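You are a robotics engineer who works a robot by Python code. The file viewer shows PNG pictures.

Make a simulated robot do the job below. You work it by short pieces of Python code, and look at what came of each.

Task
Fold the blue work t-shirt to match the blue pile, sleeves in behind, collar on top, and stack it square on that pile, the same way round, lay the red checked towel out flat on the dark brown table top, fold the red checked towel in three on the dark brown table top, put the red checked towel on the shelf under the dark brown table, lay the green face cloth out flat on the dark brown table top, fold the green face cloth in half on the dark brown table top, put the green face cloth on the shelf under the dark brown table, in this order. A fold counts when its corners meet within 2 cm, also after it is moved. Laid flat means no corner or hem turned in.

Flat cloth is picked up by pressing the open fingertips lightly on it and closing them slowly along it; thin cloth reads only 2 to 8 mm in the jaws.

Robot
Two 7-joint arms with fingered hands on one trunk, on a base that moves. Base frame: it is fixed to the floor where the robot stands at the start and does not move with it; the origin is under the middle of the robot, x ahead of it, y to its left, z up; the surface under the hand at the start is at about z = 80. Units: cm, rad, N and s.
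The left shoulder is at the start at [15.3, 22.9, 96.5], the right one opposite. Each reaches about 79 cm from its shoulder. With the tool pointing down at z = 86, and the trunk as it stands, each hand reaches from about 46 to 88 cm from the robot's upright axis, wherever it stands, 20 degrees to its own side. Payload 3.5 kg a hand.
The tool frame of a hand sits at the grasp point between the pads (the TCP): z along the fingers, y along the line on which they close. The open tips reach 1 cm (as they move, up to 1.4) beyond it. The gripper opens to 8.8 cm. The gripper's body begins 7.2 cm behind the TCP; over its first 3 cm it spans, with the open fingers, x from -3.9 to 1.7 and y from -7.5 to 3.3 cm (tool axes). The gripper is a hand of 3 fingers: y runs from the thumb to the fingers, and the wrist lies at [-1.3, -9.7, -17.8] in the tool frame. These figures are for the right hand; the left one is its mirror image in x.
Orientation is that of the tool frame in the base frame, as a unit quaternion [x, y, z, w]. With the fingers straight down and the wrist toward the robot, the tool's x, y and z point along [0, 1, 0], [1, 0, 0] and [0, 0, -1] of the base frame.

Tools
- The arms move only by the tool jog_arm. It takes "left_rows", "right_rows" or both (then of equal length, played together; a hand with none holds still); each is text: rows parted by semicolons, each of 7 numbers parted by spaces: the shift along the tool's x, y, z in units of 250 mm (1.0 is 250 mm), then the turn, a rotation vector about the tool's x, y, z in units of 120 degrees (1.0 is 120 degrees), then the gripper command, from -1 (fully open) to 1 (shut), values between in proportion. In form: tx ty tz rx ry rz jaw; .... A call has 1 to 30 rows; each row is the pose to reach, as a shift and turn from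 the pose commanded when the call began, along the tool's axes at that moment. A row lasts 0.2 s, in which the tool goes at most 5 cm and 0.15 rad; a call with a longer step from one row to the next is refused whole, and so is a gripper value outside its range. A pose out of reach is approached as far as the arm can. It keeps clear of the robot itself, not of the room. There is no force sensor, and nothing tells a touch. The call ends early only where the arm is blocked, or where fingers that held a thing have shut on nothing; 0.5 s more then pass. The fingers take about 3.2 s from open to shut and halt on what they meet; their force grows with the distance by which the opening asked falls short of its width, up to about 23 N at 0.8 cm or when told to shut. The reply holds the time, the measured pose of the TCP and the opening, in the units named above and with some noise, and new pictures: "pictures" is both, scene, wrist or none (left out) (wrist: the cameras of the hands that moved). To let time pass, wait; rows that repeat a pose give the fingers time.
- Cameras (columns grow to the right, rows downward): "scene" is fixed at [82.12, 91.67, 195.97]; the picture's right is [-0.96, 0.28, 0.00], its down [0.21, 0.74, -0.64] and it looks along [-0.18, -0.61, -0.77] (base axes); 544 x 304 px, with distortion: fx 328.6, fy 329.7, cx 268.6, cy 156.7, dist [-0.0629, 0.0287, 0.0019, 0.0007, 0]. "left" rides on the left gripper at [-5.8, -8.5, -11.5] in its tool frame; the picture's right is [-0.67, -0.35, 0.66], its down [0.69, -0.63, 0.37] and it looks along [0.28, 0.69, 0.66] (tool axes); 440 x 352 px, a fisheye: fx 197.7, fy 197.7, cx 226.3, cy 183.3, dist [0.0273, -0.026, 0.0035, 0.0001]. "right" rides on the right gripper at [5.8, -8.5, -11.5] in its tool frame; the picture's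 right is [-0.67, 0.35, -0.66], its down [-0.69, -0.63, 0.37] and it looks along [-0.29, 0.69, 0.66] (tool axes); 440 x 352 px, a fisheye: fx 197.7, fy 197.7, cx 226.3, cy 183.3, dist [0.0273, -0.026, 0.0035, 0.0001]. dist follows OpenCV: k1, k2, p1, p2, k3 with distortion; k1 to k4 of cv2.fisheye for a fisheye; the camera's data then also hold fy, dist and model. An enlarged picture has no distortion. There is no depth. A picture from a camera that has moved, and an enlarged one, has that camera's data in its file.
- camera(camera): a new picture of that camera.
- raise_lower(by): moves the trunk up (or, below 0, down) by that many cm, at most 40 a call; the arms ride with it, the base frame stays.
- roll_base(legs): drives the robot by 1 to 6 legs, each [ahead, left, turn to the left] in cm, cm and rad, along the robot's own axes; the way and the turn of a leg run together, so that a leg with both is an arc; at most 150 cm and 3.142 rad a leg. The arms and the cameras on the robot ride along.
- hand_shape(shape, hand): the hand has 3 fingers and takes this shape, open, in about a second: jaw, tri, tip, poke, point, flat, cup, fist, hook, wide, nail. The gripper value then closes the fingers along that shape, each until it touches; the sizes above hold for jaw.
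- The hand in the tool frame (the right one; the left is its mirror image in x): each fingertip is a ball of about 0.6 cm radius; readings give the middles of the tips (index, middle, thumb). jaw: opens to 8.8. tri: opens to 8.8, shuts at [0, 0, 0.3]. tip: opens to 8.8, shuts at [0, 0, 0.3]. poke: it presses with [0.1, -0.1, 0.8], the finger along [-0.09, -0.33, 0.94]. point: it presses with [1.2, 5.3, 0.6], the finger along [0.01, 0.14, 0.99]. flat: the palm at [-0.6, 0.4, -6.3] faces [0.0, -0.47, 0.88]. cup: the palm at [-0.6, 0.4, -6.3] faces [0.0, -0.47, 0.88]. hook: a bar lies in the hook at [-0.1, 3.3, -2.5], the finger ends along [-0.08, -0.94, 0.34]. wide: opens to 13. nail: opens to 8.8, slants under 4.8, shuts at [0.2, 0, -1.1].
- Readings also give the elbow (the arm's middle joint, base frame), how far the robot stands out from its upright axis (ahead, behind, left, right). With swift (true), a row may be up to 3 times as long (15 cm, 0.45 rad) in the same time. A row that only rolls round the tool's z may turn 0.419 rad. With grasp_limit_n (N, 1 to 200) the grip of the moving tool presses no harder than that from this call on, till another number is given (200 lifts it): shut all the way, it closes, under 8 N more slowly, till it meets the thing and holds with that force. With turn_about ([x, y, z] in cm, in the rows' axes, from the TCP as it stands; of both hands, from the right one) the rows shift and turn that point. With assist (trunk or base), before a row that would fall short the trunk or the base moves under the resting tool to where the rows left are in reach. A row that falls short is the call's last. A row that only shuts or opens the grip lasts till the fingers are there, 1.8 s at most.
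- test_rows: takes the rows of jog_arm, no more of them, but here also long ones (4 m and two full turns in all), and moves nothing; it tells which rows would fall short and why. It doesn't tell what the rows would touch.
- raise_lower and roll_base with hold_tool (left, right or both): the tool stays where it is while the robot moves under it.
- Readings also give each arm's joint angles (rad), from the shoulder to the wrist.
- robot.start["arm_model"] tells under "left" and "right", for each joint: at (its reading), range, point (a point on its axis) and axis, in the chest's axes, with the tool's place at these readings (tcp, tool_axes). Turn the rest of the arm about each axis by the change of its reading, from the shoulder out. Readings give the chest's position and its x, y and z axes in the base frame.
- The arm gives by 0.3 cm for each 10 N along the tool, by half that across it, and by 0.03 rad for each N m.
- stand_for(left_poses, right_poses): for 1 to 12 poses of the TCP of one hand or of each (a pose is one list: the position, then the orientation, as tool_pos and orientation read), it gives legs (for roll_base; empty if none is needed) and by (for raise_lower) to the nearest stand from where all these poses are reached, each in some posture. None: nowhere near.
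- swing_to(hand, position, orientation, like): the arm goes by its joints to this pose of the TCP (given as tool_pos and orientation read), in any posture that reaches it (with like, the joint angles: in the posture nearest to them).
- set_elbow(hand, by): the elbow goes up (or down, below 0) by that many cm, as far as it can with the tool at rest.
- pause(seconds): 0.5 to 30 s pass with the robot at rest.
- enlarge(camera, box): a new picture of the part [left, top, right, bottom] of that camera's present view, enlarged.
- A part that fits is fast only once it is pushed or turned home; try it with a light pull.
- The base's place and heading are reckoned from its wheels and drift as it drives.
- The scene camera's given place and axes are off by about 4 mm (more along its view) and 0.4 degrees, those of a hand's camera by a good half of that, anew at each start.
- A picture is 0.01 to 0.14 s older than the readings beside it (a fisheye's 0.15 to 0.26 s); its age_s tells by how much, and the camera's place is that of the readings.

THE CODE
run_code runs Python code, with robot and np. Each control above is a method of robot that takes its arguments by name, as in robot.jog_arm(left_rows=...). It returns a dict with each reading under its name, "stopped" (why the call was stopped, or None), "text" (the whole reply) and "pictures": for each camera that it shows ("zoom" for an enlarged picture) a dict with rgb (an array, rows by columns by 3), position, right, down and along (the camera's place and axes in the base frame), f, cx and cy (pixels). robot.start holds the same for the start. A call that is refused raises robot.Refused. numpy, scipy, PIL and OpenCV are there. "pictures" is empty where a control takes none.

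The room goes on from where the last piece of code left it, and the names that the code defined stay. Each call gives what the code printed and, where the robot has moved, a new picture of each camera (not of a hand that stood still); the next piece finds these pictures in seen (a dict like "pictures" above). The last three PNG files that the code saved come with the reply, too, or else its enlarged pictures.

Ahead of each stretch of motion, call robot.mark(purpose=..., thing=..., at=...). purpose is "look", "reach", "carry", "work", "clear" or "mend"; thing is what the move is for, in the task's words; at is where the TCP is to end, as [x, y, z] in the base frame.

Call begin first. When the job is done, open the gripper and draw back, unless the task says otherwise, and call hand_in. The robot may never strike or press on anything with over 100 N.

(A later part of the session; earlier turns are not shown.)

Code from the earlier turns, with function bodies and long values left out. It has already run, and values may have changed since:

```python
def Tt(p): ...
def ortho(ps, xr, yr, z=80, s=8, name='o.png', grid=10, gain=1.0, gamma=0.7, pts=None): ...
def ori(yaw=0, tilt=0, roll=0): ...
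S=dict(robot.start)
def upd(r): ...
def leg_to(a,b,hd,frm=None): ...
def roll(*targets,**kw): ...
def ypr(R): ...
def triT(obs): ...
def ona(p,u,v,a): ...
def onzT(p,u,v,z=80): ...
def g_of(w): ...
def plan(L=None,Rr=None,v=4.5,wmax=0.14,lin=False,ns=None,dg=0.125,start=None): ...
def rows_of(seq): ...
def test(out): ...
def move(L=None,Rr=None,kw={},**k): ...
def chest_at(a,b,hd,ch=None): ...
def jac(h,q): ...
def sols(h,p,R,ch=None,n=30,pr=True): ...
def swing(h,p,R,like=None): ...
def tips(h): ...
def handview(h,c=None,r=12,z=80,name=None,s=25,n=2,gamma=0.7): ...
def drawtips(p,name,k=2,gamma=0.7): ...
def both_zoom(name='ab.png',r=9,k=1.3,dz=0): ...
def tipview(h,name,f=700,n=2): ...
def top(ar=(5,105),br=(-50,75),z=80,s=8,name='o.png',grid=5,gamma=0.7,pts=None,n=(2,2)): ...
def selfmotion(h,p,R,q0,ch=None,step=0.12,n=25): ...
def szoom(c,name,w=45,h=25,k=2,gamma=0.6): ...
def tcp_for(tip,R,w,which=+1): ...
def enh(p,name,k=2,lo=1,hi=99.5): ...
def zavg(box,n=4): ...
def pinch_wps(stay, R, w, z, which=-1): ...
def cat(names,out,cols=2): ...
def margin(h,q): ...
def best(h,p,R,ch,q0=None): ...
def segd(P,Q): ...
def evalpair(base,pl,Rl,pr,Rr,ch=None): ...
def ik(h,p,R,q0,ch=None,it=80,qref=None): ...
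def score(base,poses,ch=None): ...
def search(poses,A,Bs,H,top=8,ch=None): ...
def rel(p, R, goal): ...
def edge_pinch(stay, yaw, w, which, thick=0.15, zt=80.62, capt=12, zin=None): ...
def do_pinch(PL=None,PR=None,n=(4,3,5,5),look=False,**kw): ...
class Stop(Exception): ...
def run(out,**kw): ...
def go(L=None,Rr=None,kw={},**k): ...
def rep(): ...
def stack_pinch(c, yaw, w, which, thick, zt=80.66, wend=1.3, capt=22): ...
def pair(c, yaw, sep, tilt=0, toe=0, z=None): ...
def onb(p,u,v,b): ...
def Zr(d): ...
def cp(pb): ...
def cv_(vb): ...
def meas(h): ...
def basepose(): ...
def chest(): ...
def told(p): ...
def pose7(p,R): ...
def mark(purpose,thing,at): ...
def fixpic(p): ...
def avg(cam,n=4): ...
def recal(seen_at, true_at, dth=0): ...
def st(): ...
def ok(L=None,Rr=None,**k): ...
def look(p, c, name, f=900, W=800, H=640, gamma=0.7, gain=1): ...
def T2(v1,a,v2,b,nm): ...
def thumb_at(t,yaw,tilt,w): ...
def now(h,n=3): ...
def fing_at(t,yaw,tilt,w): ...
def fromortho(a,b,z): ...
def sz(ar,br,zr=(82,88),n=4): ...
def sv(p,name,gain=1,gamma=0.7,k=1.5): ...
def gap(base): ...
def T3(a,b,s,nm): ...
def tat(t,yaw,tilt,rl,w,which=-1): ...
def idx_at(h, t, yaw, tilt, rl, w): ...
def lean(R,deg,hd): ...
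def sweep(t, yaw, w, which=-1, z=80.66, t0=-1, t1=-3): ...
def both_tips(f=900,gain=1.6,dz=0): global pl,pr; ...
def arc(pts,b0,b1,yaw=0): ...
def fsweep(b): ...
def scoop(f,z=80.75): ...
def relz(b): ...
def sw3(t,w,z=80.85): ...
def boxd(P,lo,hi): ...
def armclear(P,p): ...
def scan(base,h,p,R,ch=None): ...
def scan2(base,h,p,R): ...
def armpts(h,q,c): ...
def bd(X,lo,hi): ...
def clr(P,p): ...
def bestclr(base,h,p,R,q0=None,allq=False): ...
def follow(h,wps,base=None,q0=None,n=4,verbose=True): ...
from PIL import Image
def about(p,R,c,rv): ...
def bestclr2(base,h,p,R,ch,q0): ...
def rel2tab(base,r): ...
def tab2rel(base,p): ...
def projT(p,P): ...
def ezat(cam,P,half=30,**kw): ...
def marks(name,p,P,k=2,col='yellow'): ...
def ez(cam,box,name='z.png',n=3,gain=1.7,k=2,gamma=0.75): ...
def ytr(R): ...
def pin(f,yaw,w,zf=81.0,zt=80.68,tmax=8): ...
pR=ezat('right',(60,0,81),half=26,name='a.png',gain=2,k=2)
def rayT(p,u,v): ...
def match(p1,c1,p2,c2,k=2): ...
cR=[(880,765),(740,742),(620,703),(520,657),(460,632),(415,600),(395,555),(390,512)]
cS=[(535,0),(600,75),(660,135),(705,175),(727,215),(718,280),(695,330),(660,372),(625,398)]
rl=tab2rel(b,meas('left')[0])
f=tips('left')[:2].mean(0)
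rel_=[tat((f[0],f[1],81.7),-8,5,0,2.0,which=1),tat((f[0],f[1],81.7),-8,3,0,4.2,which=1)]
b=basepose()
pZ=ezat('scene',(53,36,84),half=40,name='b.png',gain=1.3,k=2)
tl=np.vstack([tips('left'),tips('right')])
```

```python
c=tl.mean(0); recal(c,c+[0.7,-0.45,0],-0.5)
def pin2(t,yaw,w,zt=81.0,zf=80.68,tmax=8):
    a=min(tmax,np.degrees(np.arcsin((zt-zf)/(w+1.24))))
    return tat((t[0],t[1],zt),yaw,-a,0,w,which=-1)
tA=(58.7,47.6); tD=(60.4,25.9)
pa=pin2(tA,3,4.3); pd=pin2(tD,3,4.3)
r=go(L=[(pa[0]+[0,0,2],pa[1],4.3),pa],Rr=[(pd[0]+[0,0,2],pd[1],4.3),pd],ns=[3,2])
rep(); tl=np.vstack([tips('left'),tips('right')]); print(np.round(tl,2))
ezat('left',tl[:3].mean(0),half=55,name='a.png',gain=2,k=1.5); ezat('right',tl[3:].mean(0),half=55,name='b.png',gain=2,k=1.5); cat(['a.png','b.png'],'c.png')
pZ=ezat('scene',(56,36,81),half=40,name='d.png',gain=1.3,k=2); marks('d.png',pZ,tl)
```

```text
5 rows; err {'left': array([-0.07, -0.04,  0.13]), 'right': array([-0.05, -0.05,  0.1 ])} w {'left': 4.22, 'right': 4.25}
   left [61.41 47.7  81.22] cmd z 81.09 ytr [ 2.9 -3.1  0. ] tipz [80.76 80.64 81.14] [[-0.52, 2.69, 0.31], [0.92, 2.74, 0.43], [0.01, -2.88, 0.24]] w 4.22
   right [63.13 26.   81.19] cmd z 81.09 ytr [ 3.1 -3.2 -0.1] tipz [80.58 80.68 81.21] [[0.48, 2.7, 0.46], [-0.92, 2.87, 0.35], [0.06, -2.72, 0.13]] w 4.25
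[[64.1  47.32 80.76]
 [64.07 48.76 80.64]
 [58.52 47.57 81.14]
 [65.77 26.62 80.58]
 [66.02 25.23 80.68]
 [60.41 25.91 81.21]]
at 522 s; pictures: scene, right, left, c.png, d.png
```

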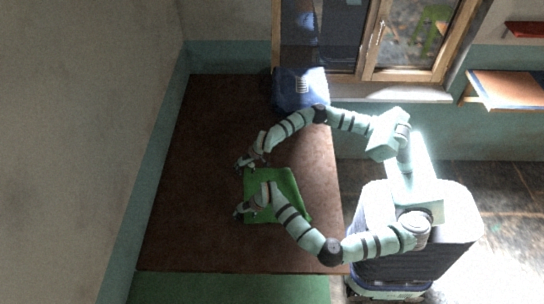

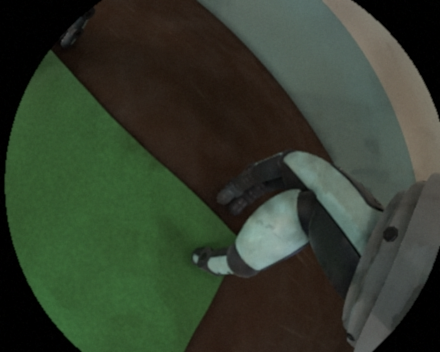

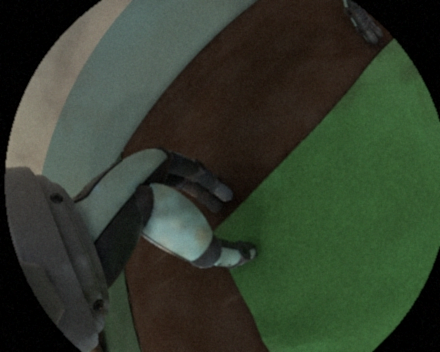

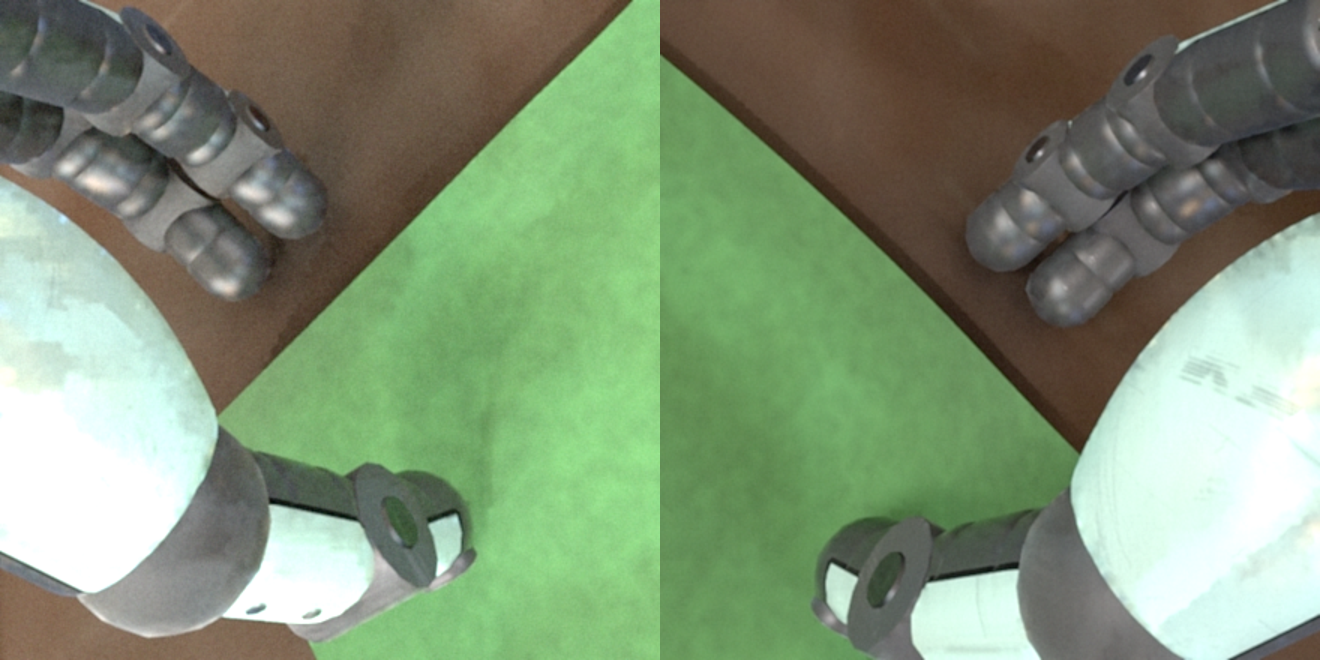

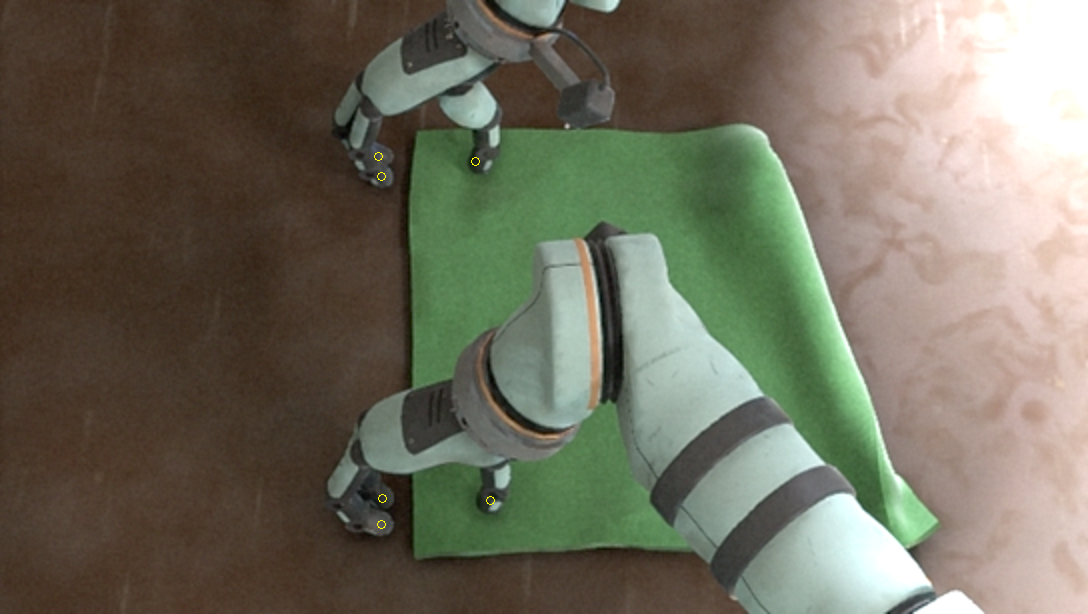

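```python
r=go(L=[pin2(tA,3,w) for w in (2.9,1.5,0)],Rr=[pin2(tD,3,w) for w in (2.9,1.5,0)],ns=[3,3,4],lin=True,kw=dict(grasp_limit_n=12))
rep(); tl=np.vstack([tips('left'),tips('right')]); print(np.round(tl,2))
ezat('left',tl[:3].mean(0),half=55,name='a.png',gain=2,k=1.5); ezat('right',tl[3:].mean(0),half=55,name='b.png',gain=2,k=1.5); cat(['a.png','b.png'],'c.png')
pZ=ezat('scene',(58,36,81),half=34,name='d.png',gain=1.3,k=2)
```

```text
10 rows; err {'left': array([ 0.02, -0.09,  0.07]), 'right': array([-0.03, -0.04,  0.03])} w {'left': 0.99, 'right': 1.19}
   left [59.36 47.55 81.23] cmd z 81.16 ytr [ 2.8 -7.8  0.1] tipz [80.89 80.92 81.26] [[-0.38, 0.83, 0.23], [0.9, 0.9, 0.19], [-0.14, -0.53, 0.04]] w 0.99
   right [61.01 25.89 81.19] cmd z 81.16 ytr [ 3.  -8.   0.2] tipz [80.91 80.88 81.26] [[0.53, 1.02, 0.14], [-0.87, 0.84, 0.19], [0.12, -0.52, 0.0]] w 1.19
[[60.17 47.21 80.89]
 [60.18 48.49 80.92]
 [58.84 47.38 81.26]
 [61.98 26.48 80.91]
 [61.86 25.07 80.88]
 [60.49 25.99 81.26]]
at 525 s; pictures: scene, right, left, c.png, d.png
```

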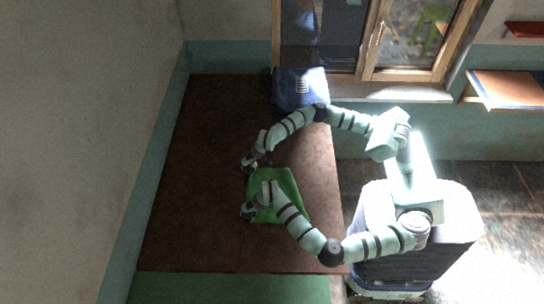

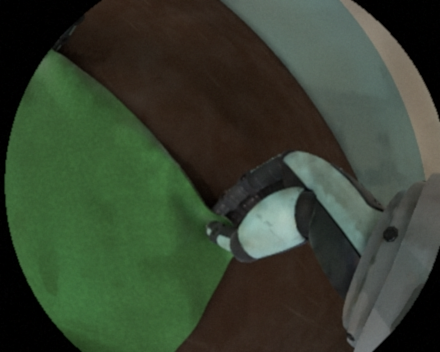

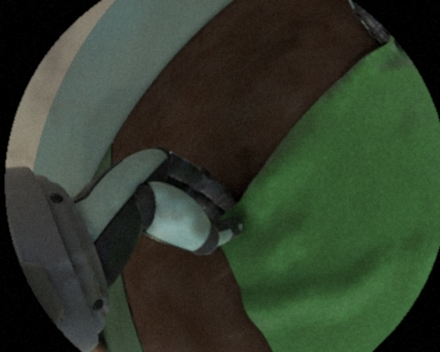

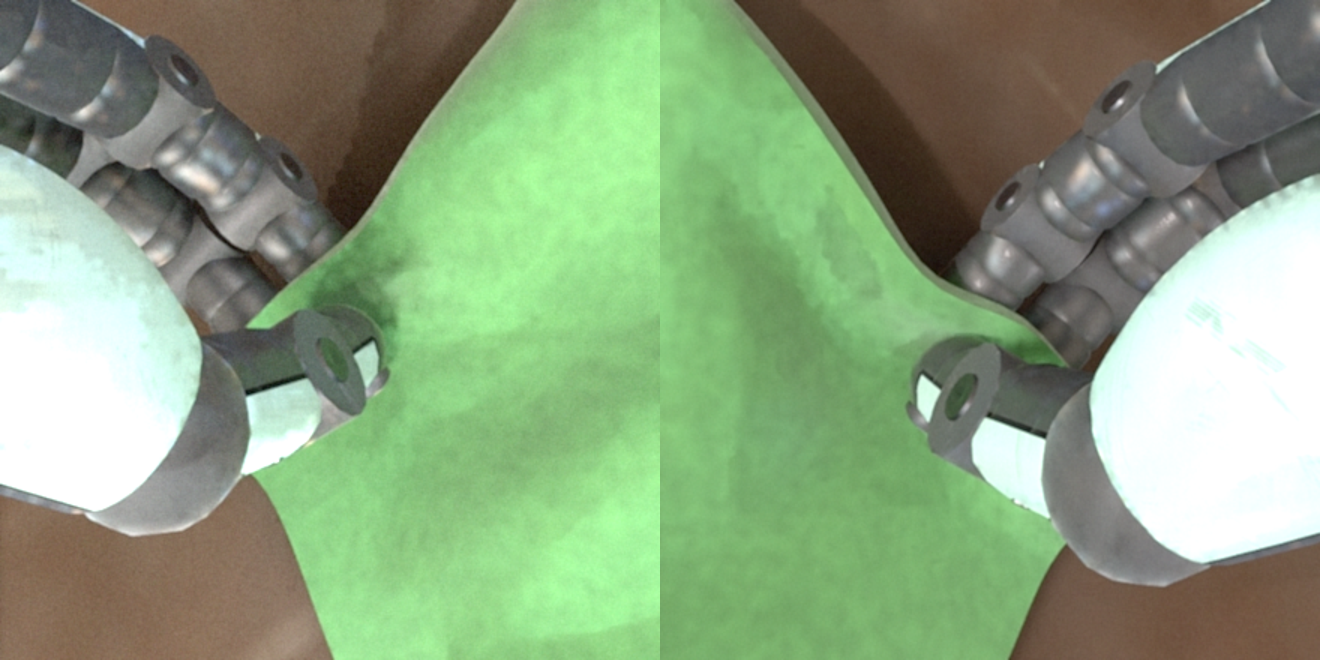

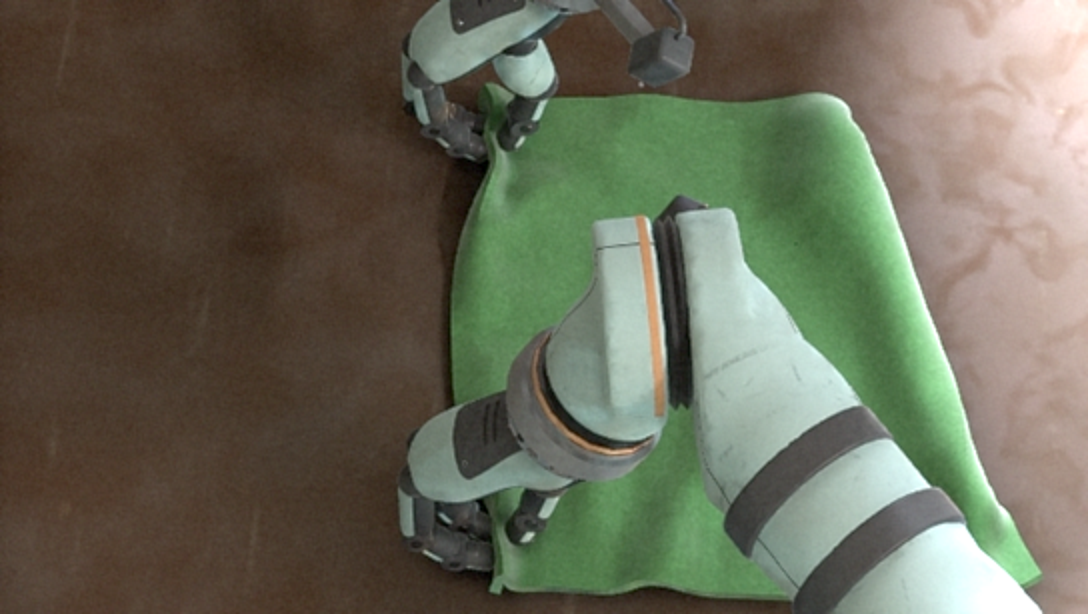

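```python
mark('work','green face cloth',(40,36.7,108))
def both(pts,bl=47.5,br=26.0,yaw=0):
    return dict(L=[((a,bl,z),ori(yaw,t),0) for a,z,t in pts],Rr=[((a,br,z),ori(yaw,t),0) for a,z,t in pts])
kwb=both([(57.5,88,-3),(51,99,3),(44,106,8),(41,108,10)])
kwb['L'][0]=((56.8,47.5,88),ori(2,-3),0); kwb['Rr'][0]=((57.8,26,88),ori(2,-3),0)
r=go(v=3.6,kw=dict(grasp_limit_n=12),**kwb)
upd(robot.pause(seconds=0.5)); rep()
for h in ['left','right']: print(h, np.round(Tt(cp(S[h+'_elbow'])),1), S[h+'_joint angles'])
pZ=ezat('scene',(41,36,94),half=50,name='d.png',gain=1.3,k=2)
```

```text
10 rows; err {'left': array([-0.13, -0.06,  0.05]), 'right': array([-0.03, -0.08, -0.03])} w {'left': 0.82, 'right': 0.92}
   left [ 40.85  47.43 108.06] cmd z 108.00 ytr [ 0.1 10.1 -0.1] tipz [107.98 107.94 107.93] [[-0.53, 1.02, 0.26], [1.0, 0.88, 0.28], [-0.14, -0.53, 0.04]] w 0.82
   right [ 40.95  25.93 107.99] cmd z 108.00 ytr [-0.1 10.1  0.2] tipz [107.88 107.9  107.84] [[0.51, 0.87, 0.27], [-0.9, 0.79, 0.23], [0.08, -0.51, 0.06]] w 0.78
left [ 22.6  74.9 113.3] [2.538, 1.182, -1.18, 1.89, 2.218, -2.115, 1.986]
right [ 20.4  -1.5 114.7] [2.641, 1.197, -1.326, 1.881, 2.183, -1.965, 1.895]
at 529 s; pictures: scene, right, left, d.png
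```

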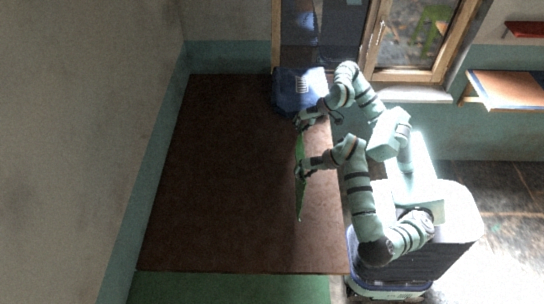

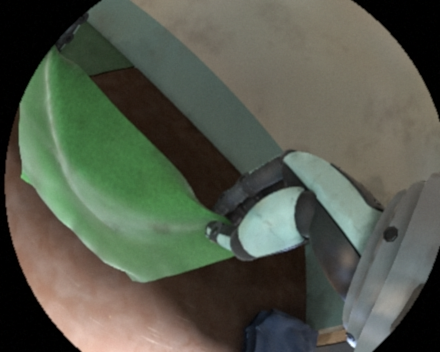

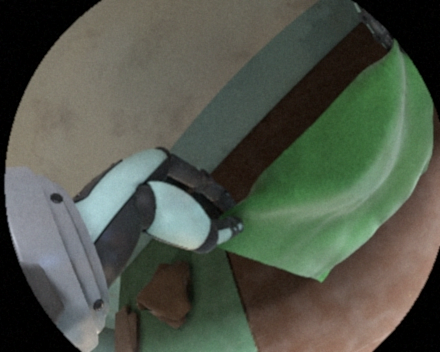

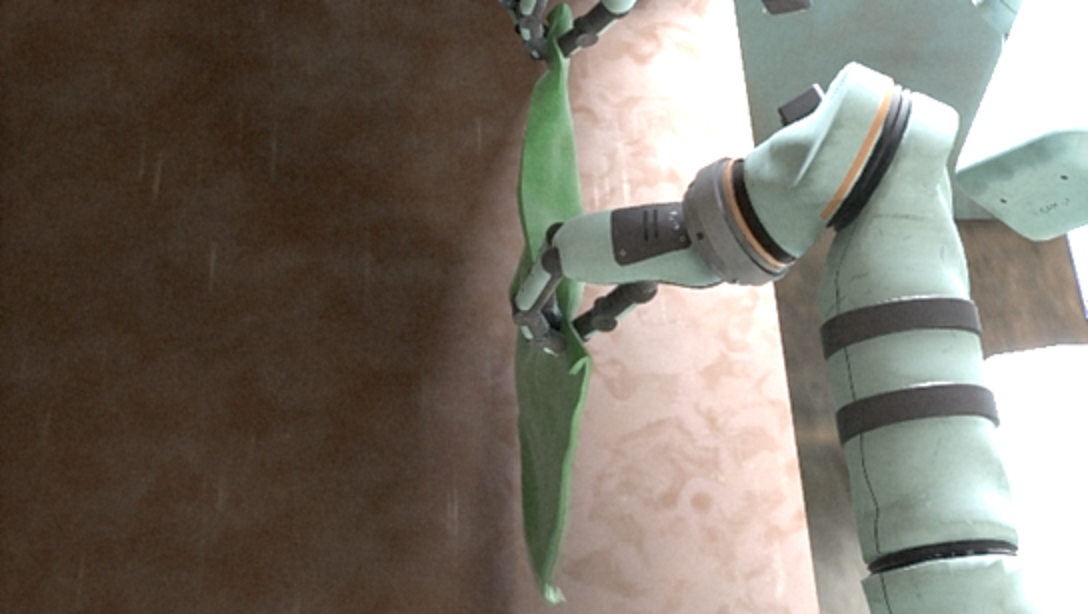

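```python
print(np.round(onb(pZ,555/2,600/2,50.2),1))
kwb=both([(42.3,105.3,10),(46,101.3,10),(54,93.3,10),(61,85.8,8),(64.6,82.2,4)])
r=go(v=2.8,kw=dict(grasp_limit_n=12),**kwb)
rep()
pZ=ezat('scene',(54,36,81),half=44,name='d.png',gain=1.3,k=2)
ortho([pZ],(28,76),(12,60),z=80.5,s=13,name='c.png',grid=5,gain=1.3)
tl=np.vstack([tips('left'),tips('right')])
ezat('left',tl[:3].mean(0),half=55,name='a.png',gain=2,k=1.5); ezat('right',tl[3:].mean(0),half=55,name='b.png',gain=2,k=1.5); cat(['a.png','b.png'],'e.png')
Image.open('d.png').save('d.png');Image.open('c.png').save('c.png')
```

```text
[40.2 50.2 83. ]
13 rows; err {'left': array([ 0.06, -0.11, -0.03]), 'right': array([ 0.04, -0.09, -0.03])} w {'left': 0.82, 'right': 0.65}
   left [64.66 47.39 82.17] cmd z 82.20 ytr [0.1 4.2 0.1] tipz [81.98 82.02 82.09] [[-0.53, 1.02, 0.26], [0.96, 0.79, 0.21], [-0.14, -0.53, 0.04]] w 0.82
   right [64.64 25.91 82.17] cmd z 82.20 ytr [-0.1  4.   0.3] tipz [81.93 81.85 82.07] [[0.37, 0.88, 0.3], [-0.97, 0.78, 0.37], [0.08, -0.51, 0.06]] w 0.65
at 536 s; pictures: scene, right, left, e.png, d.png, c.png
```

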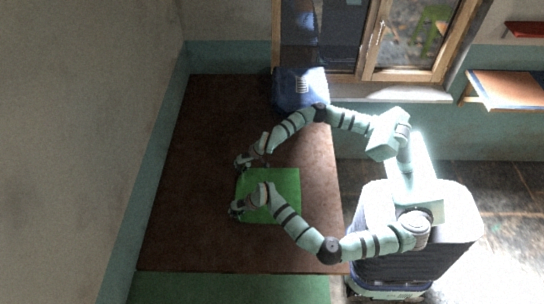

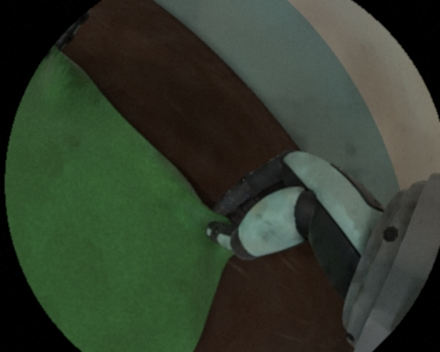

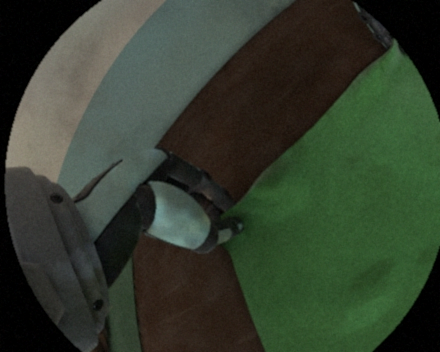

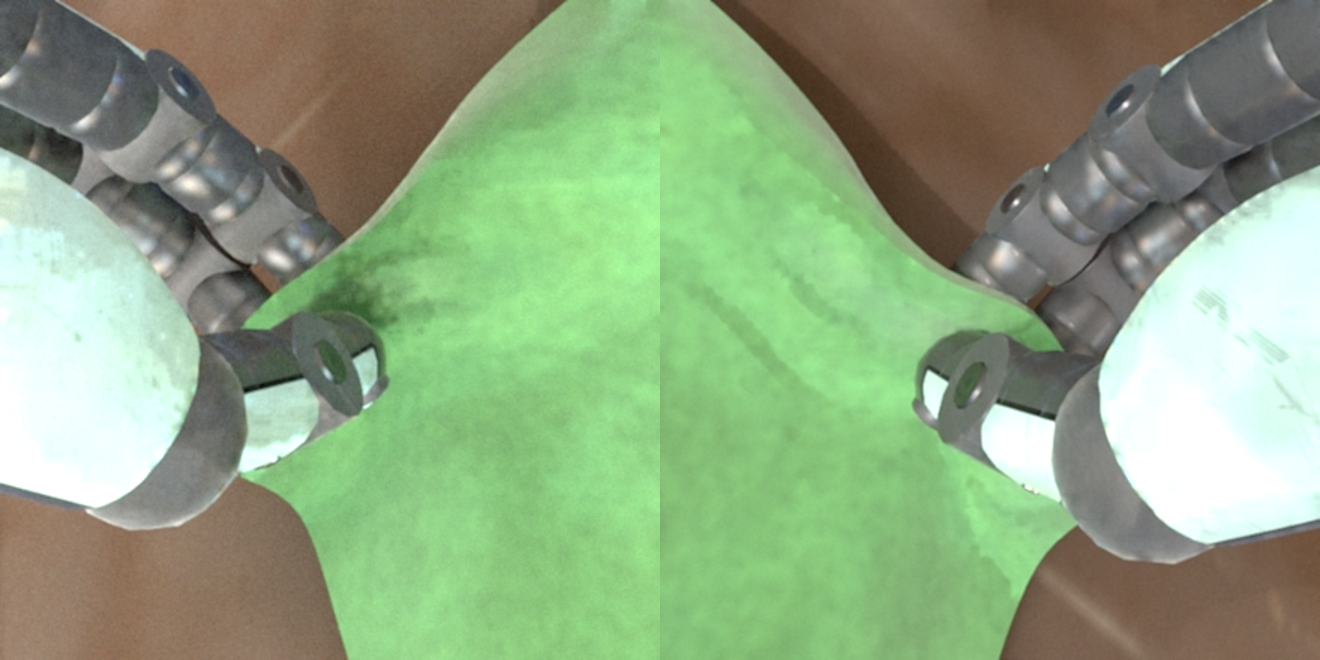

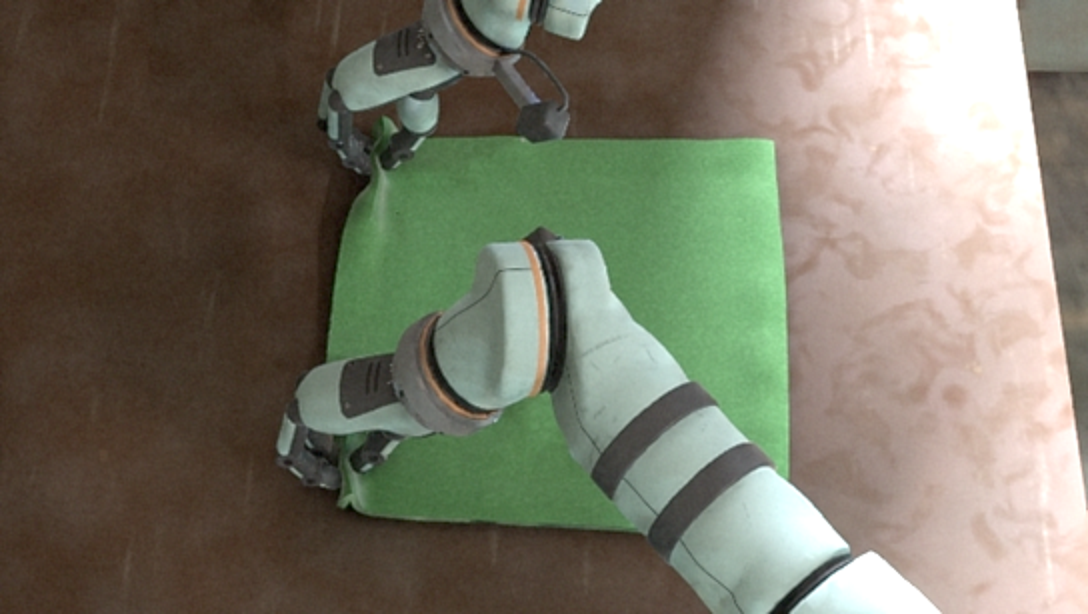

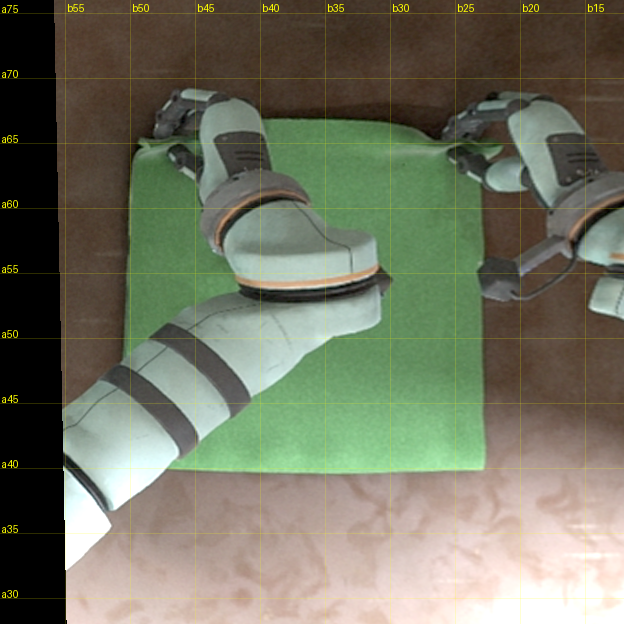

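```python
mark('clear','green face cloth',(66,36.7,86))
def relf(t,b): return [tat((t,b,82.1),0,4,0,2.2),tat((t,b,82.1),0,2,0,4.3),tat((t-0.3,b,85.5),0,-2,0,4.3)]
r=go(L=relf(64.1,47.4),Rr=relf(64.1,25.9),ns=[3,3,2],lin=True)
upd(robot.pause(seconds=1.5)); rep()
pZ=ezat('scene',(54,36,81),half=44,name='d.png',gain=1.3,k=2)
ezat('left',(65,46,80.5),half=75,name='a.png',gain=2,k=1.5); ezat('right',(65,27,80.5),half=75,name='b.png',gain=2,k=1.5); cat(['a.png','b.png'],'e.png')
vl=avg('left',3); vr=avg('right',3)
ortho([pZ],(28,76),(12,60),z=80.5,s=13,name='c.png',grid=5,gain=1.3)
Image.open('d.png').save('d.png')
```

```text
8 rows; err {'left': array([ 0.03, -0.02,  0.01]), 'right': array([ 0.03, -0.07,  0.01])} w {'left': 4.05, 'right': 4.08}
   left [66.6  47.36 85.66] cmd z 85.65 ytr [-0.1 -1.5 -0.1] tipz [85.16 85.27 85.39] [[-0.53, 2.69, 0.43], [0.93, 2.86, 0.31], [-0.02, -2.81, 0.35]] w 4.05
   right [66.58 25.85 85.67] cmd z 85.65 ytr [ 0.  -1.7  0.2] tipz [85.25 85.34 85.38] [[0.45, 2.66, 0.34], [-0.97, 2.69, 0.25], [-0.01, -2.82, 0.38]] w 4.08
at 541 s; pictures: scene, right, left, e.png, c.png, d.png
```

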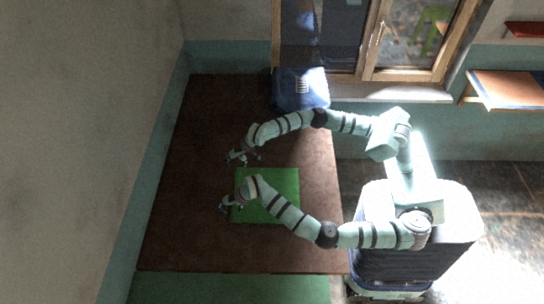

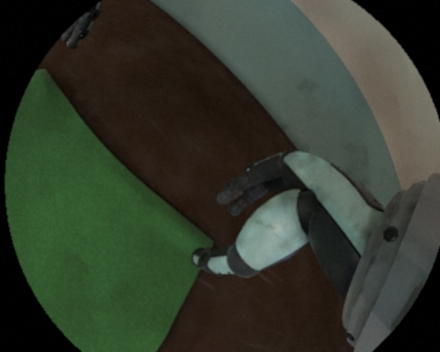

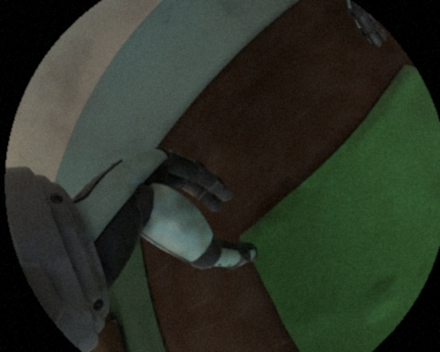

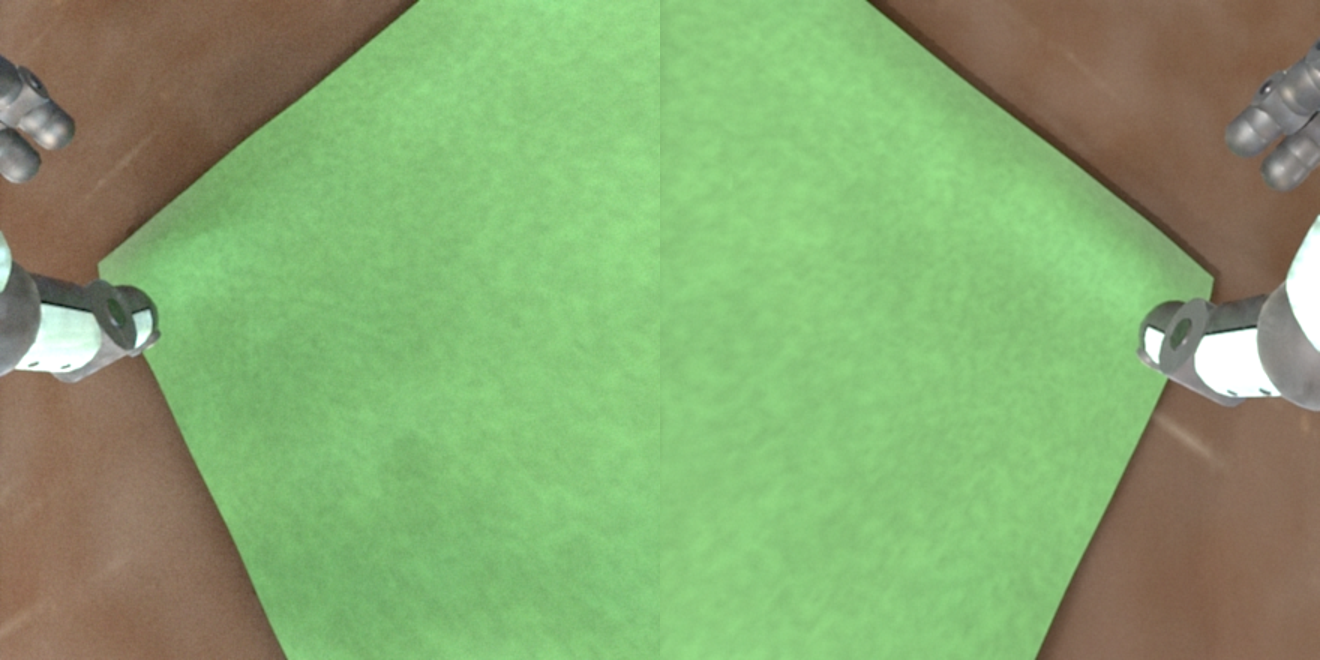

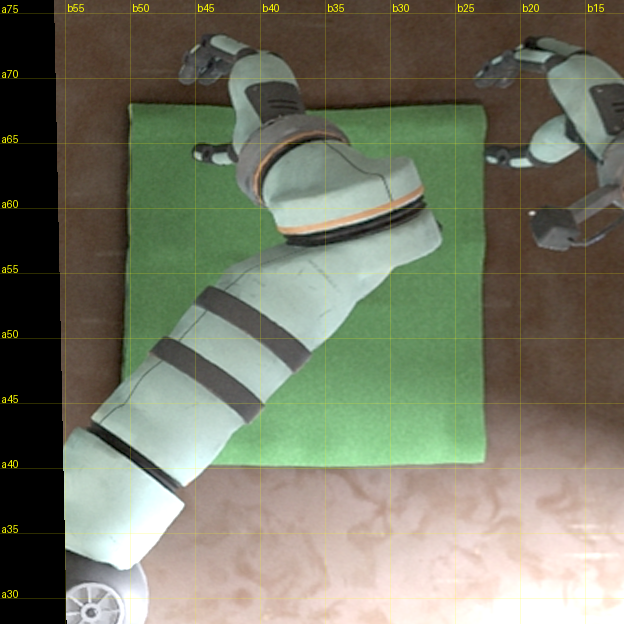

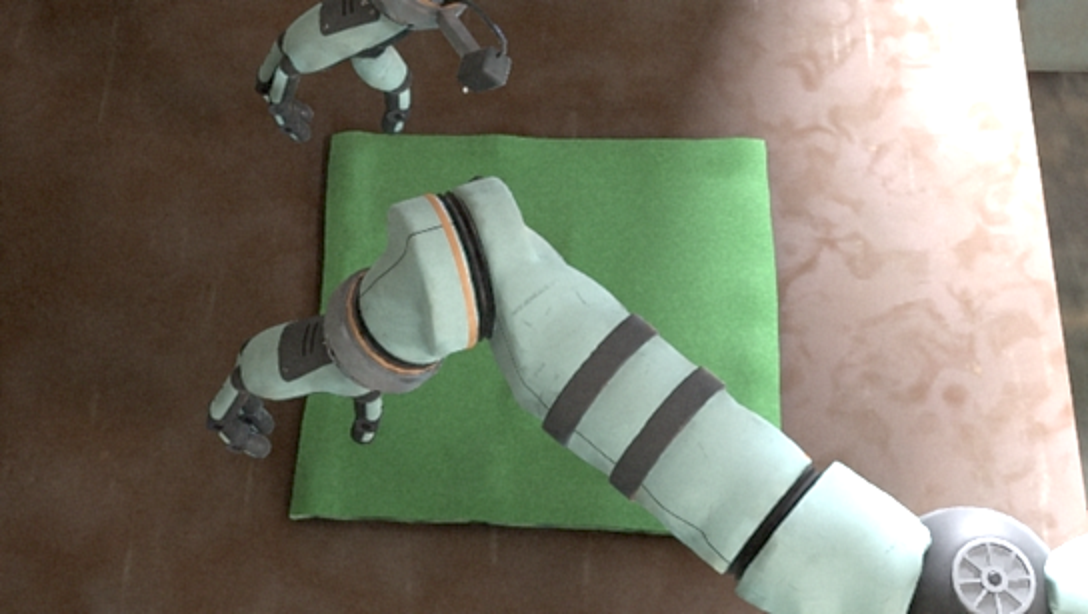

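```python
mark('reach','green face cloth',(66.7,36.6,81.1))
tA=(64.1,47.5); tD=(63.95,25.5)
pa=pin2(tA,0,4.2); pd=pin2(tD,0,4.2)
r=go(L=[pa],Rr=[pd],ns=[3])
rep(); tl=np.vstack([tips('left'),tips('right')]); print(np.round(tl,2))
for h in ['left','right']: print(h, np.round(Tt(cp(S[h+'_elbow'])),1), S[h+'_joint angles'])
ezat('left',tl[:3].mean(0),half=55,name='a.png',gain=2,k=1.5); ezat('right',tl[3:].mean(0),half=55,name='b.png',gain=2,k=1.5); cat(['a.png','b.png'],'c.png')
pZ=ezat('scene',(54,36,81),half=44,name='d.png',gain=1.3,k=2); marks('d.png',pZ,tl)
```

```text
3 rows; err {'left': array([-0.03, -0.04,  0.12]), 'right': array([-0.  , -0.08,  0.09])} w {'left': 4.22, 'right': 4.08}
   left [66.8  47.46 81.21] cmd z 81.09 ytr [-0.2 -3.  -0.1] tipz [80.64 80.66 81.01] [[-0.53, 2.69, 0.43], [0.86, 2.78, 0.4], [-0.02, -2.81, 0.35]] w 4.22
   right [66.68 25.42 81.18] cmd z 81.09 ytr [ 0.  -3.2  0. ] tipz [80.69 80.78 80.96] [[0.45, 2.66, 0.34], [-0.97, 2.69, 0.25], [-0.01, -2.82, 0.38]] w 4.08
[[69.46 46.92 80.64]
 [69.55 48.31 80.66]
 [63.97 47.45 81.01]
 [69.31 25.87 80.69]
 [69.35 24.45 80.78]
 [63.84 25.41 80.96]]
left [32.9 63.3 96.3] [1.937, 0.628, -1.119, 0.838, 1.531, -1.456, 1.089]
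right [32.4 10.2 97.8] [1.998, 0.635, -1.281, 0.815, 1.642, -1.37, 1.058]
at 542 s; pictures: scene, right, left, c.png, d.png
```

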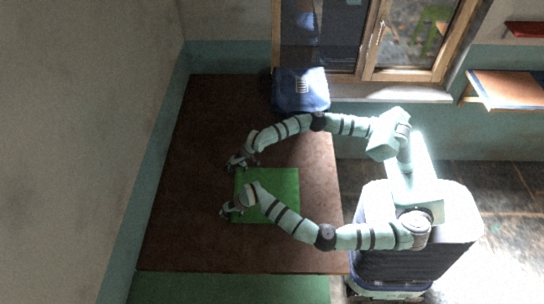

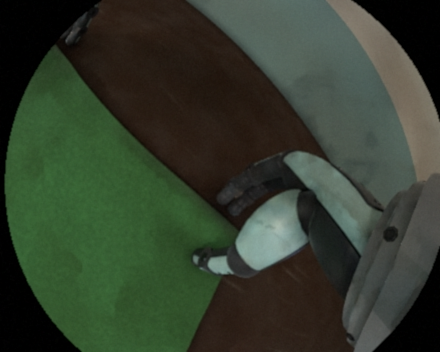

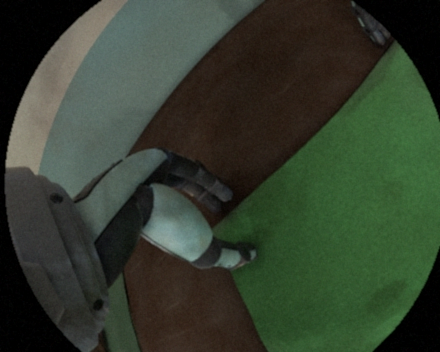

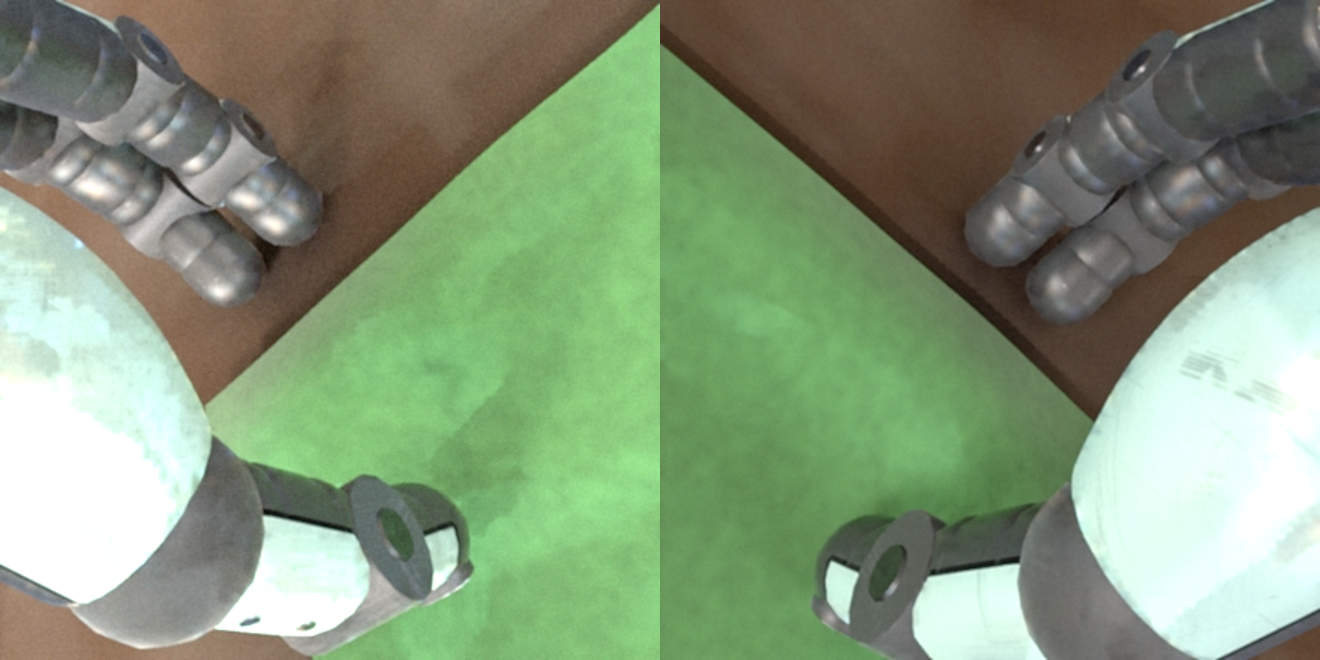

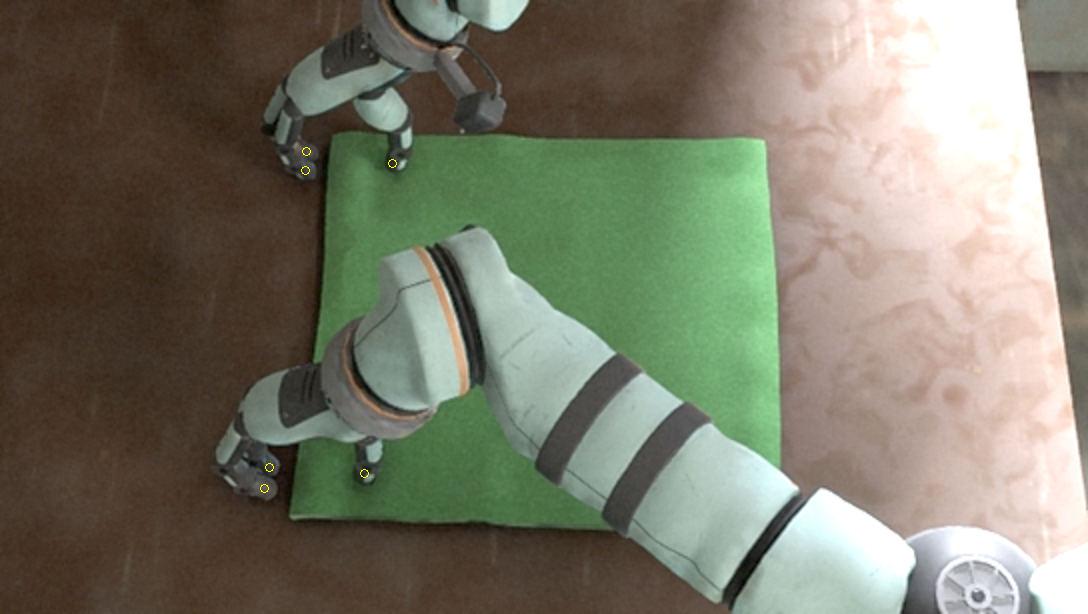

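```python
mark('look','green face cloth',(66.8,47.5,81.1))
upd(robot.set_elbow(hand='left',by=5))
rep(); print(np.round(Tt(cp(S['left_elbow'])),1))
pZ=ezat('scene',(54,36,81),half=44,name='d.png',gain=1.3,k=2)
ortho([pZ],(28,76),(12,60),z=80.5,s=13,name='c.png',grid=5,gain=1.3)
```

```text
left [66.83 47.42 81.23] cmd z 81.09 ytr [-0.2 -3.  -0.1] tipz [80.66 80.66 81.16] [[-0.53, 2.69, 0.43], [0.93, 2.78, 0.42], [0.0, -2.82, 0.22]] w 4.22
   right [66.7  25.42 81.18] cmd z 81.09 ytr [ 0.  -3.2  0.2] tipz [80.76 80.78 80.96] [[0.51, 2.73, 0.27], [-0.97, 2.69, 0.25], [-0.01, -2.82, 0.38]] w 4.18
[ 32.4  62.8 101.1]
at 543 s; pictures: scene, d.png, c.png
```

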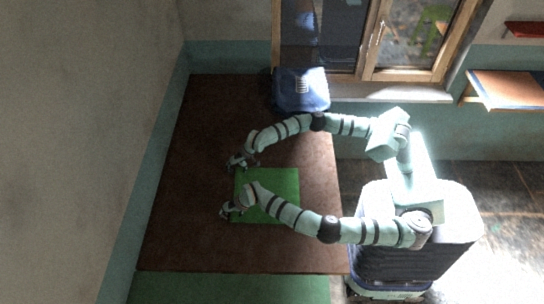

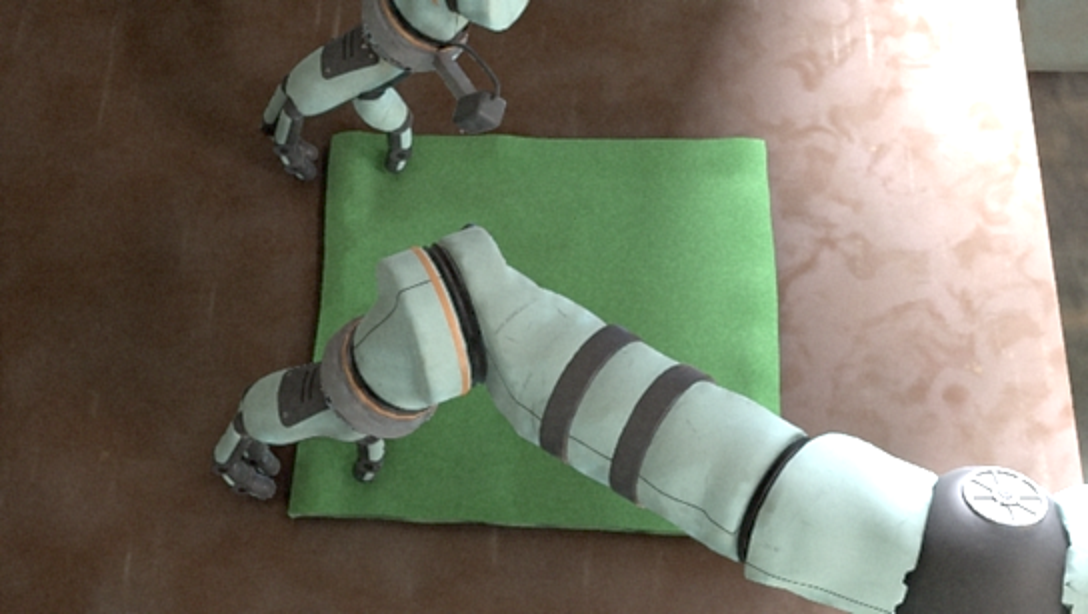

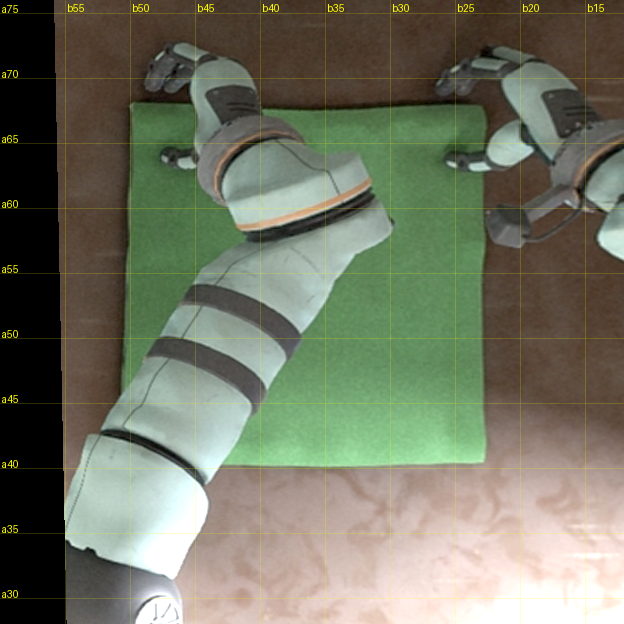

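```python
mark('work','green face cloth',(43.5,36.7,82.7))
r=go(L=[pin2(tA,0,w) for w in (2.9,1.5,0)],Rr=[pin2(tD,0,w) for w in (2.9,1.5,0)],ns=[3,3,4],lin=True,kw=dict(grasp_limit_n=12))
rep()
if min(S['left_gripper_width'],S['right_gripper_width'])>0.4:
    kwb=both([(63.4,85,-3),(59.6,89.3,4),(54.5,90.8,10)],bl=47.5,br=25.6)
    r=go(v=2.5,kw=dict(grasp_limit_n=12),**kwb)
    rep()
for h in ['left','right']: print(h, np.round(Tt(cp(S[h+'_elbow'])),1), S[h+'_joint angles'])
pZ=ezat('scene',(52,36,81),half=44,name='d.png',gain=1.3,k=2)
ortho([pZ],(28,76),(12,60),z=80.5,s=13,name='c.png',grid=5,gain=1.3)
```

```text
10 rows; err {'left': array([-0.06, -0.07,  0.08]), 'right': array([ 0.02, -0.04,  0.03])} w {'left': 0.85, 'right': 0.95}
   left [64.69 47.43 81.24] cmd z 81.16 ytr [-0.1 -7.9  0.1] tipz [80.84 80.97 81.26] [[-0.54, 0.9, 0.28], [0.86, 0.87, 0.15], [-0.14, -0.64, 0.07]] w 0.85
   right [64.62 25.46 81.19] cmd z 81.16 ytr [ 0.1 -8.3  0.1] tipz [80.8  80.91 81.15] [[0.4, 0.91, 0.26], [-0.87, 0.82, 0.16], [0.07, -0.65, 0.13]] w 0.95
7 rows; err {'left': array([-0.14, -0.04,  0.05]), 'right': array([-0.06, -0.07,  0.04])} w {'left': 0.75, 'right': 0.68}
   left [54.36 47.46 90.85] cmd z 90.80 ytr [ 0.  10.1 -0. ] tipz [90.72 90.79 90.62] [[-0.53, 0.93, 0.3], [0.89, 0.73, 0.19], [-0.21, -0.7, 0.11]] w 0.75
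   right [54.44 25.53 90.84] cmd z 90.80 ytr [-0.1  9.9  0.3] tipz [90.66 90.74 90.7 ] [[0.62, 0.87, 0.34], [-0.97, 0.85, 0.24], [0.06, -0.64, 0.03]] w 0.68
left [ 25.8  72.7 110.7] [2.464, 1.086, -1.778, 1.777, 1.606, -1.304, 1.733]
right [ 27.4  -0.9 104.4] [2.147, 1.075, -1.34, 1.761, 1.573, -1.573, 1.707]
at 549 s; pictures: scene, right, left, d.png, c.png
```

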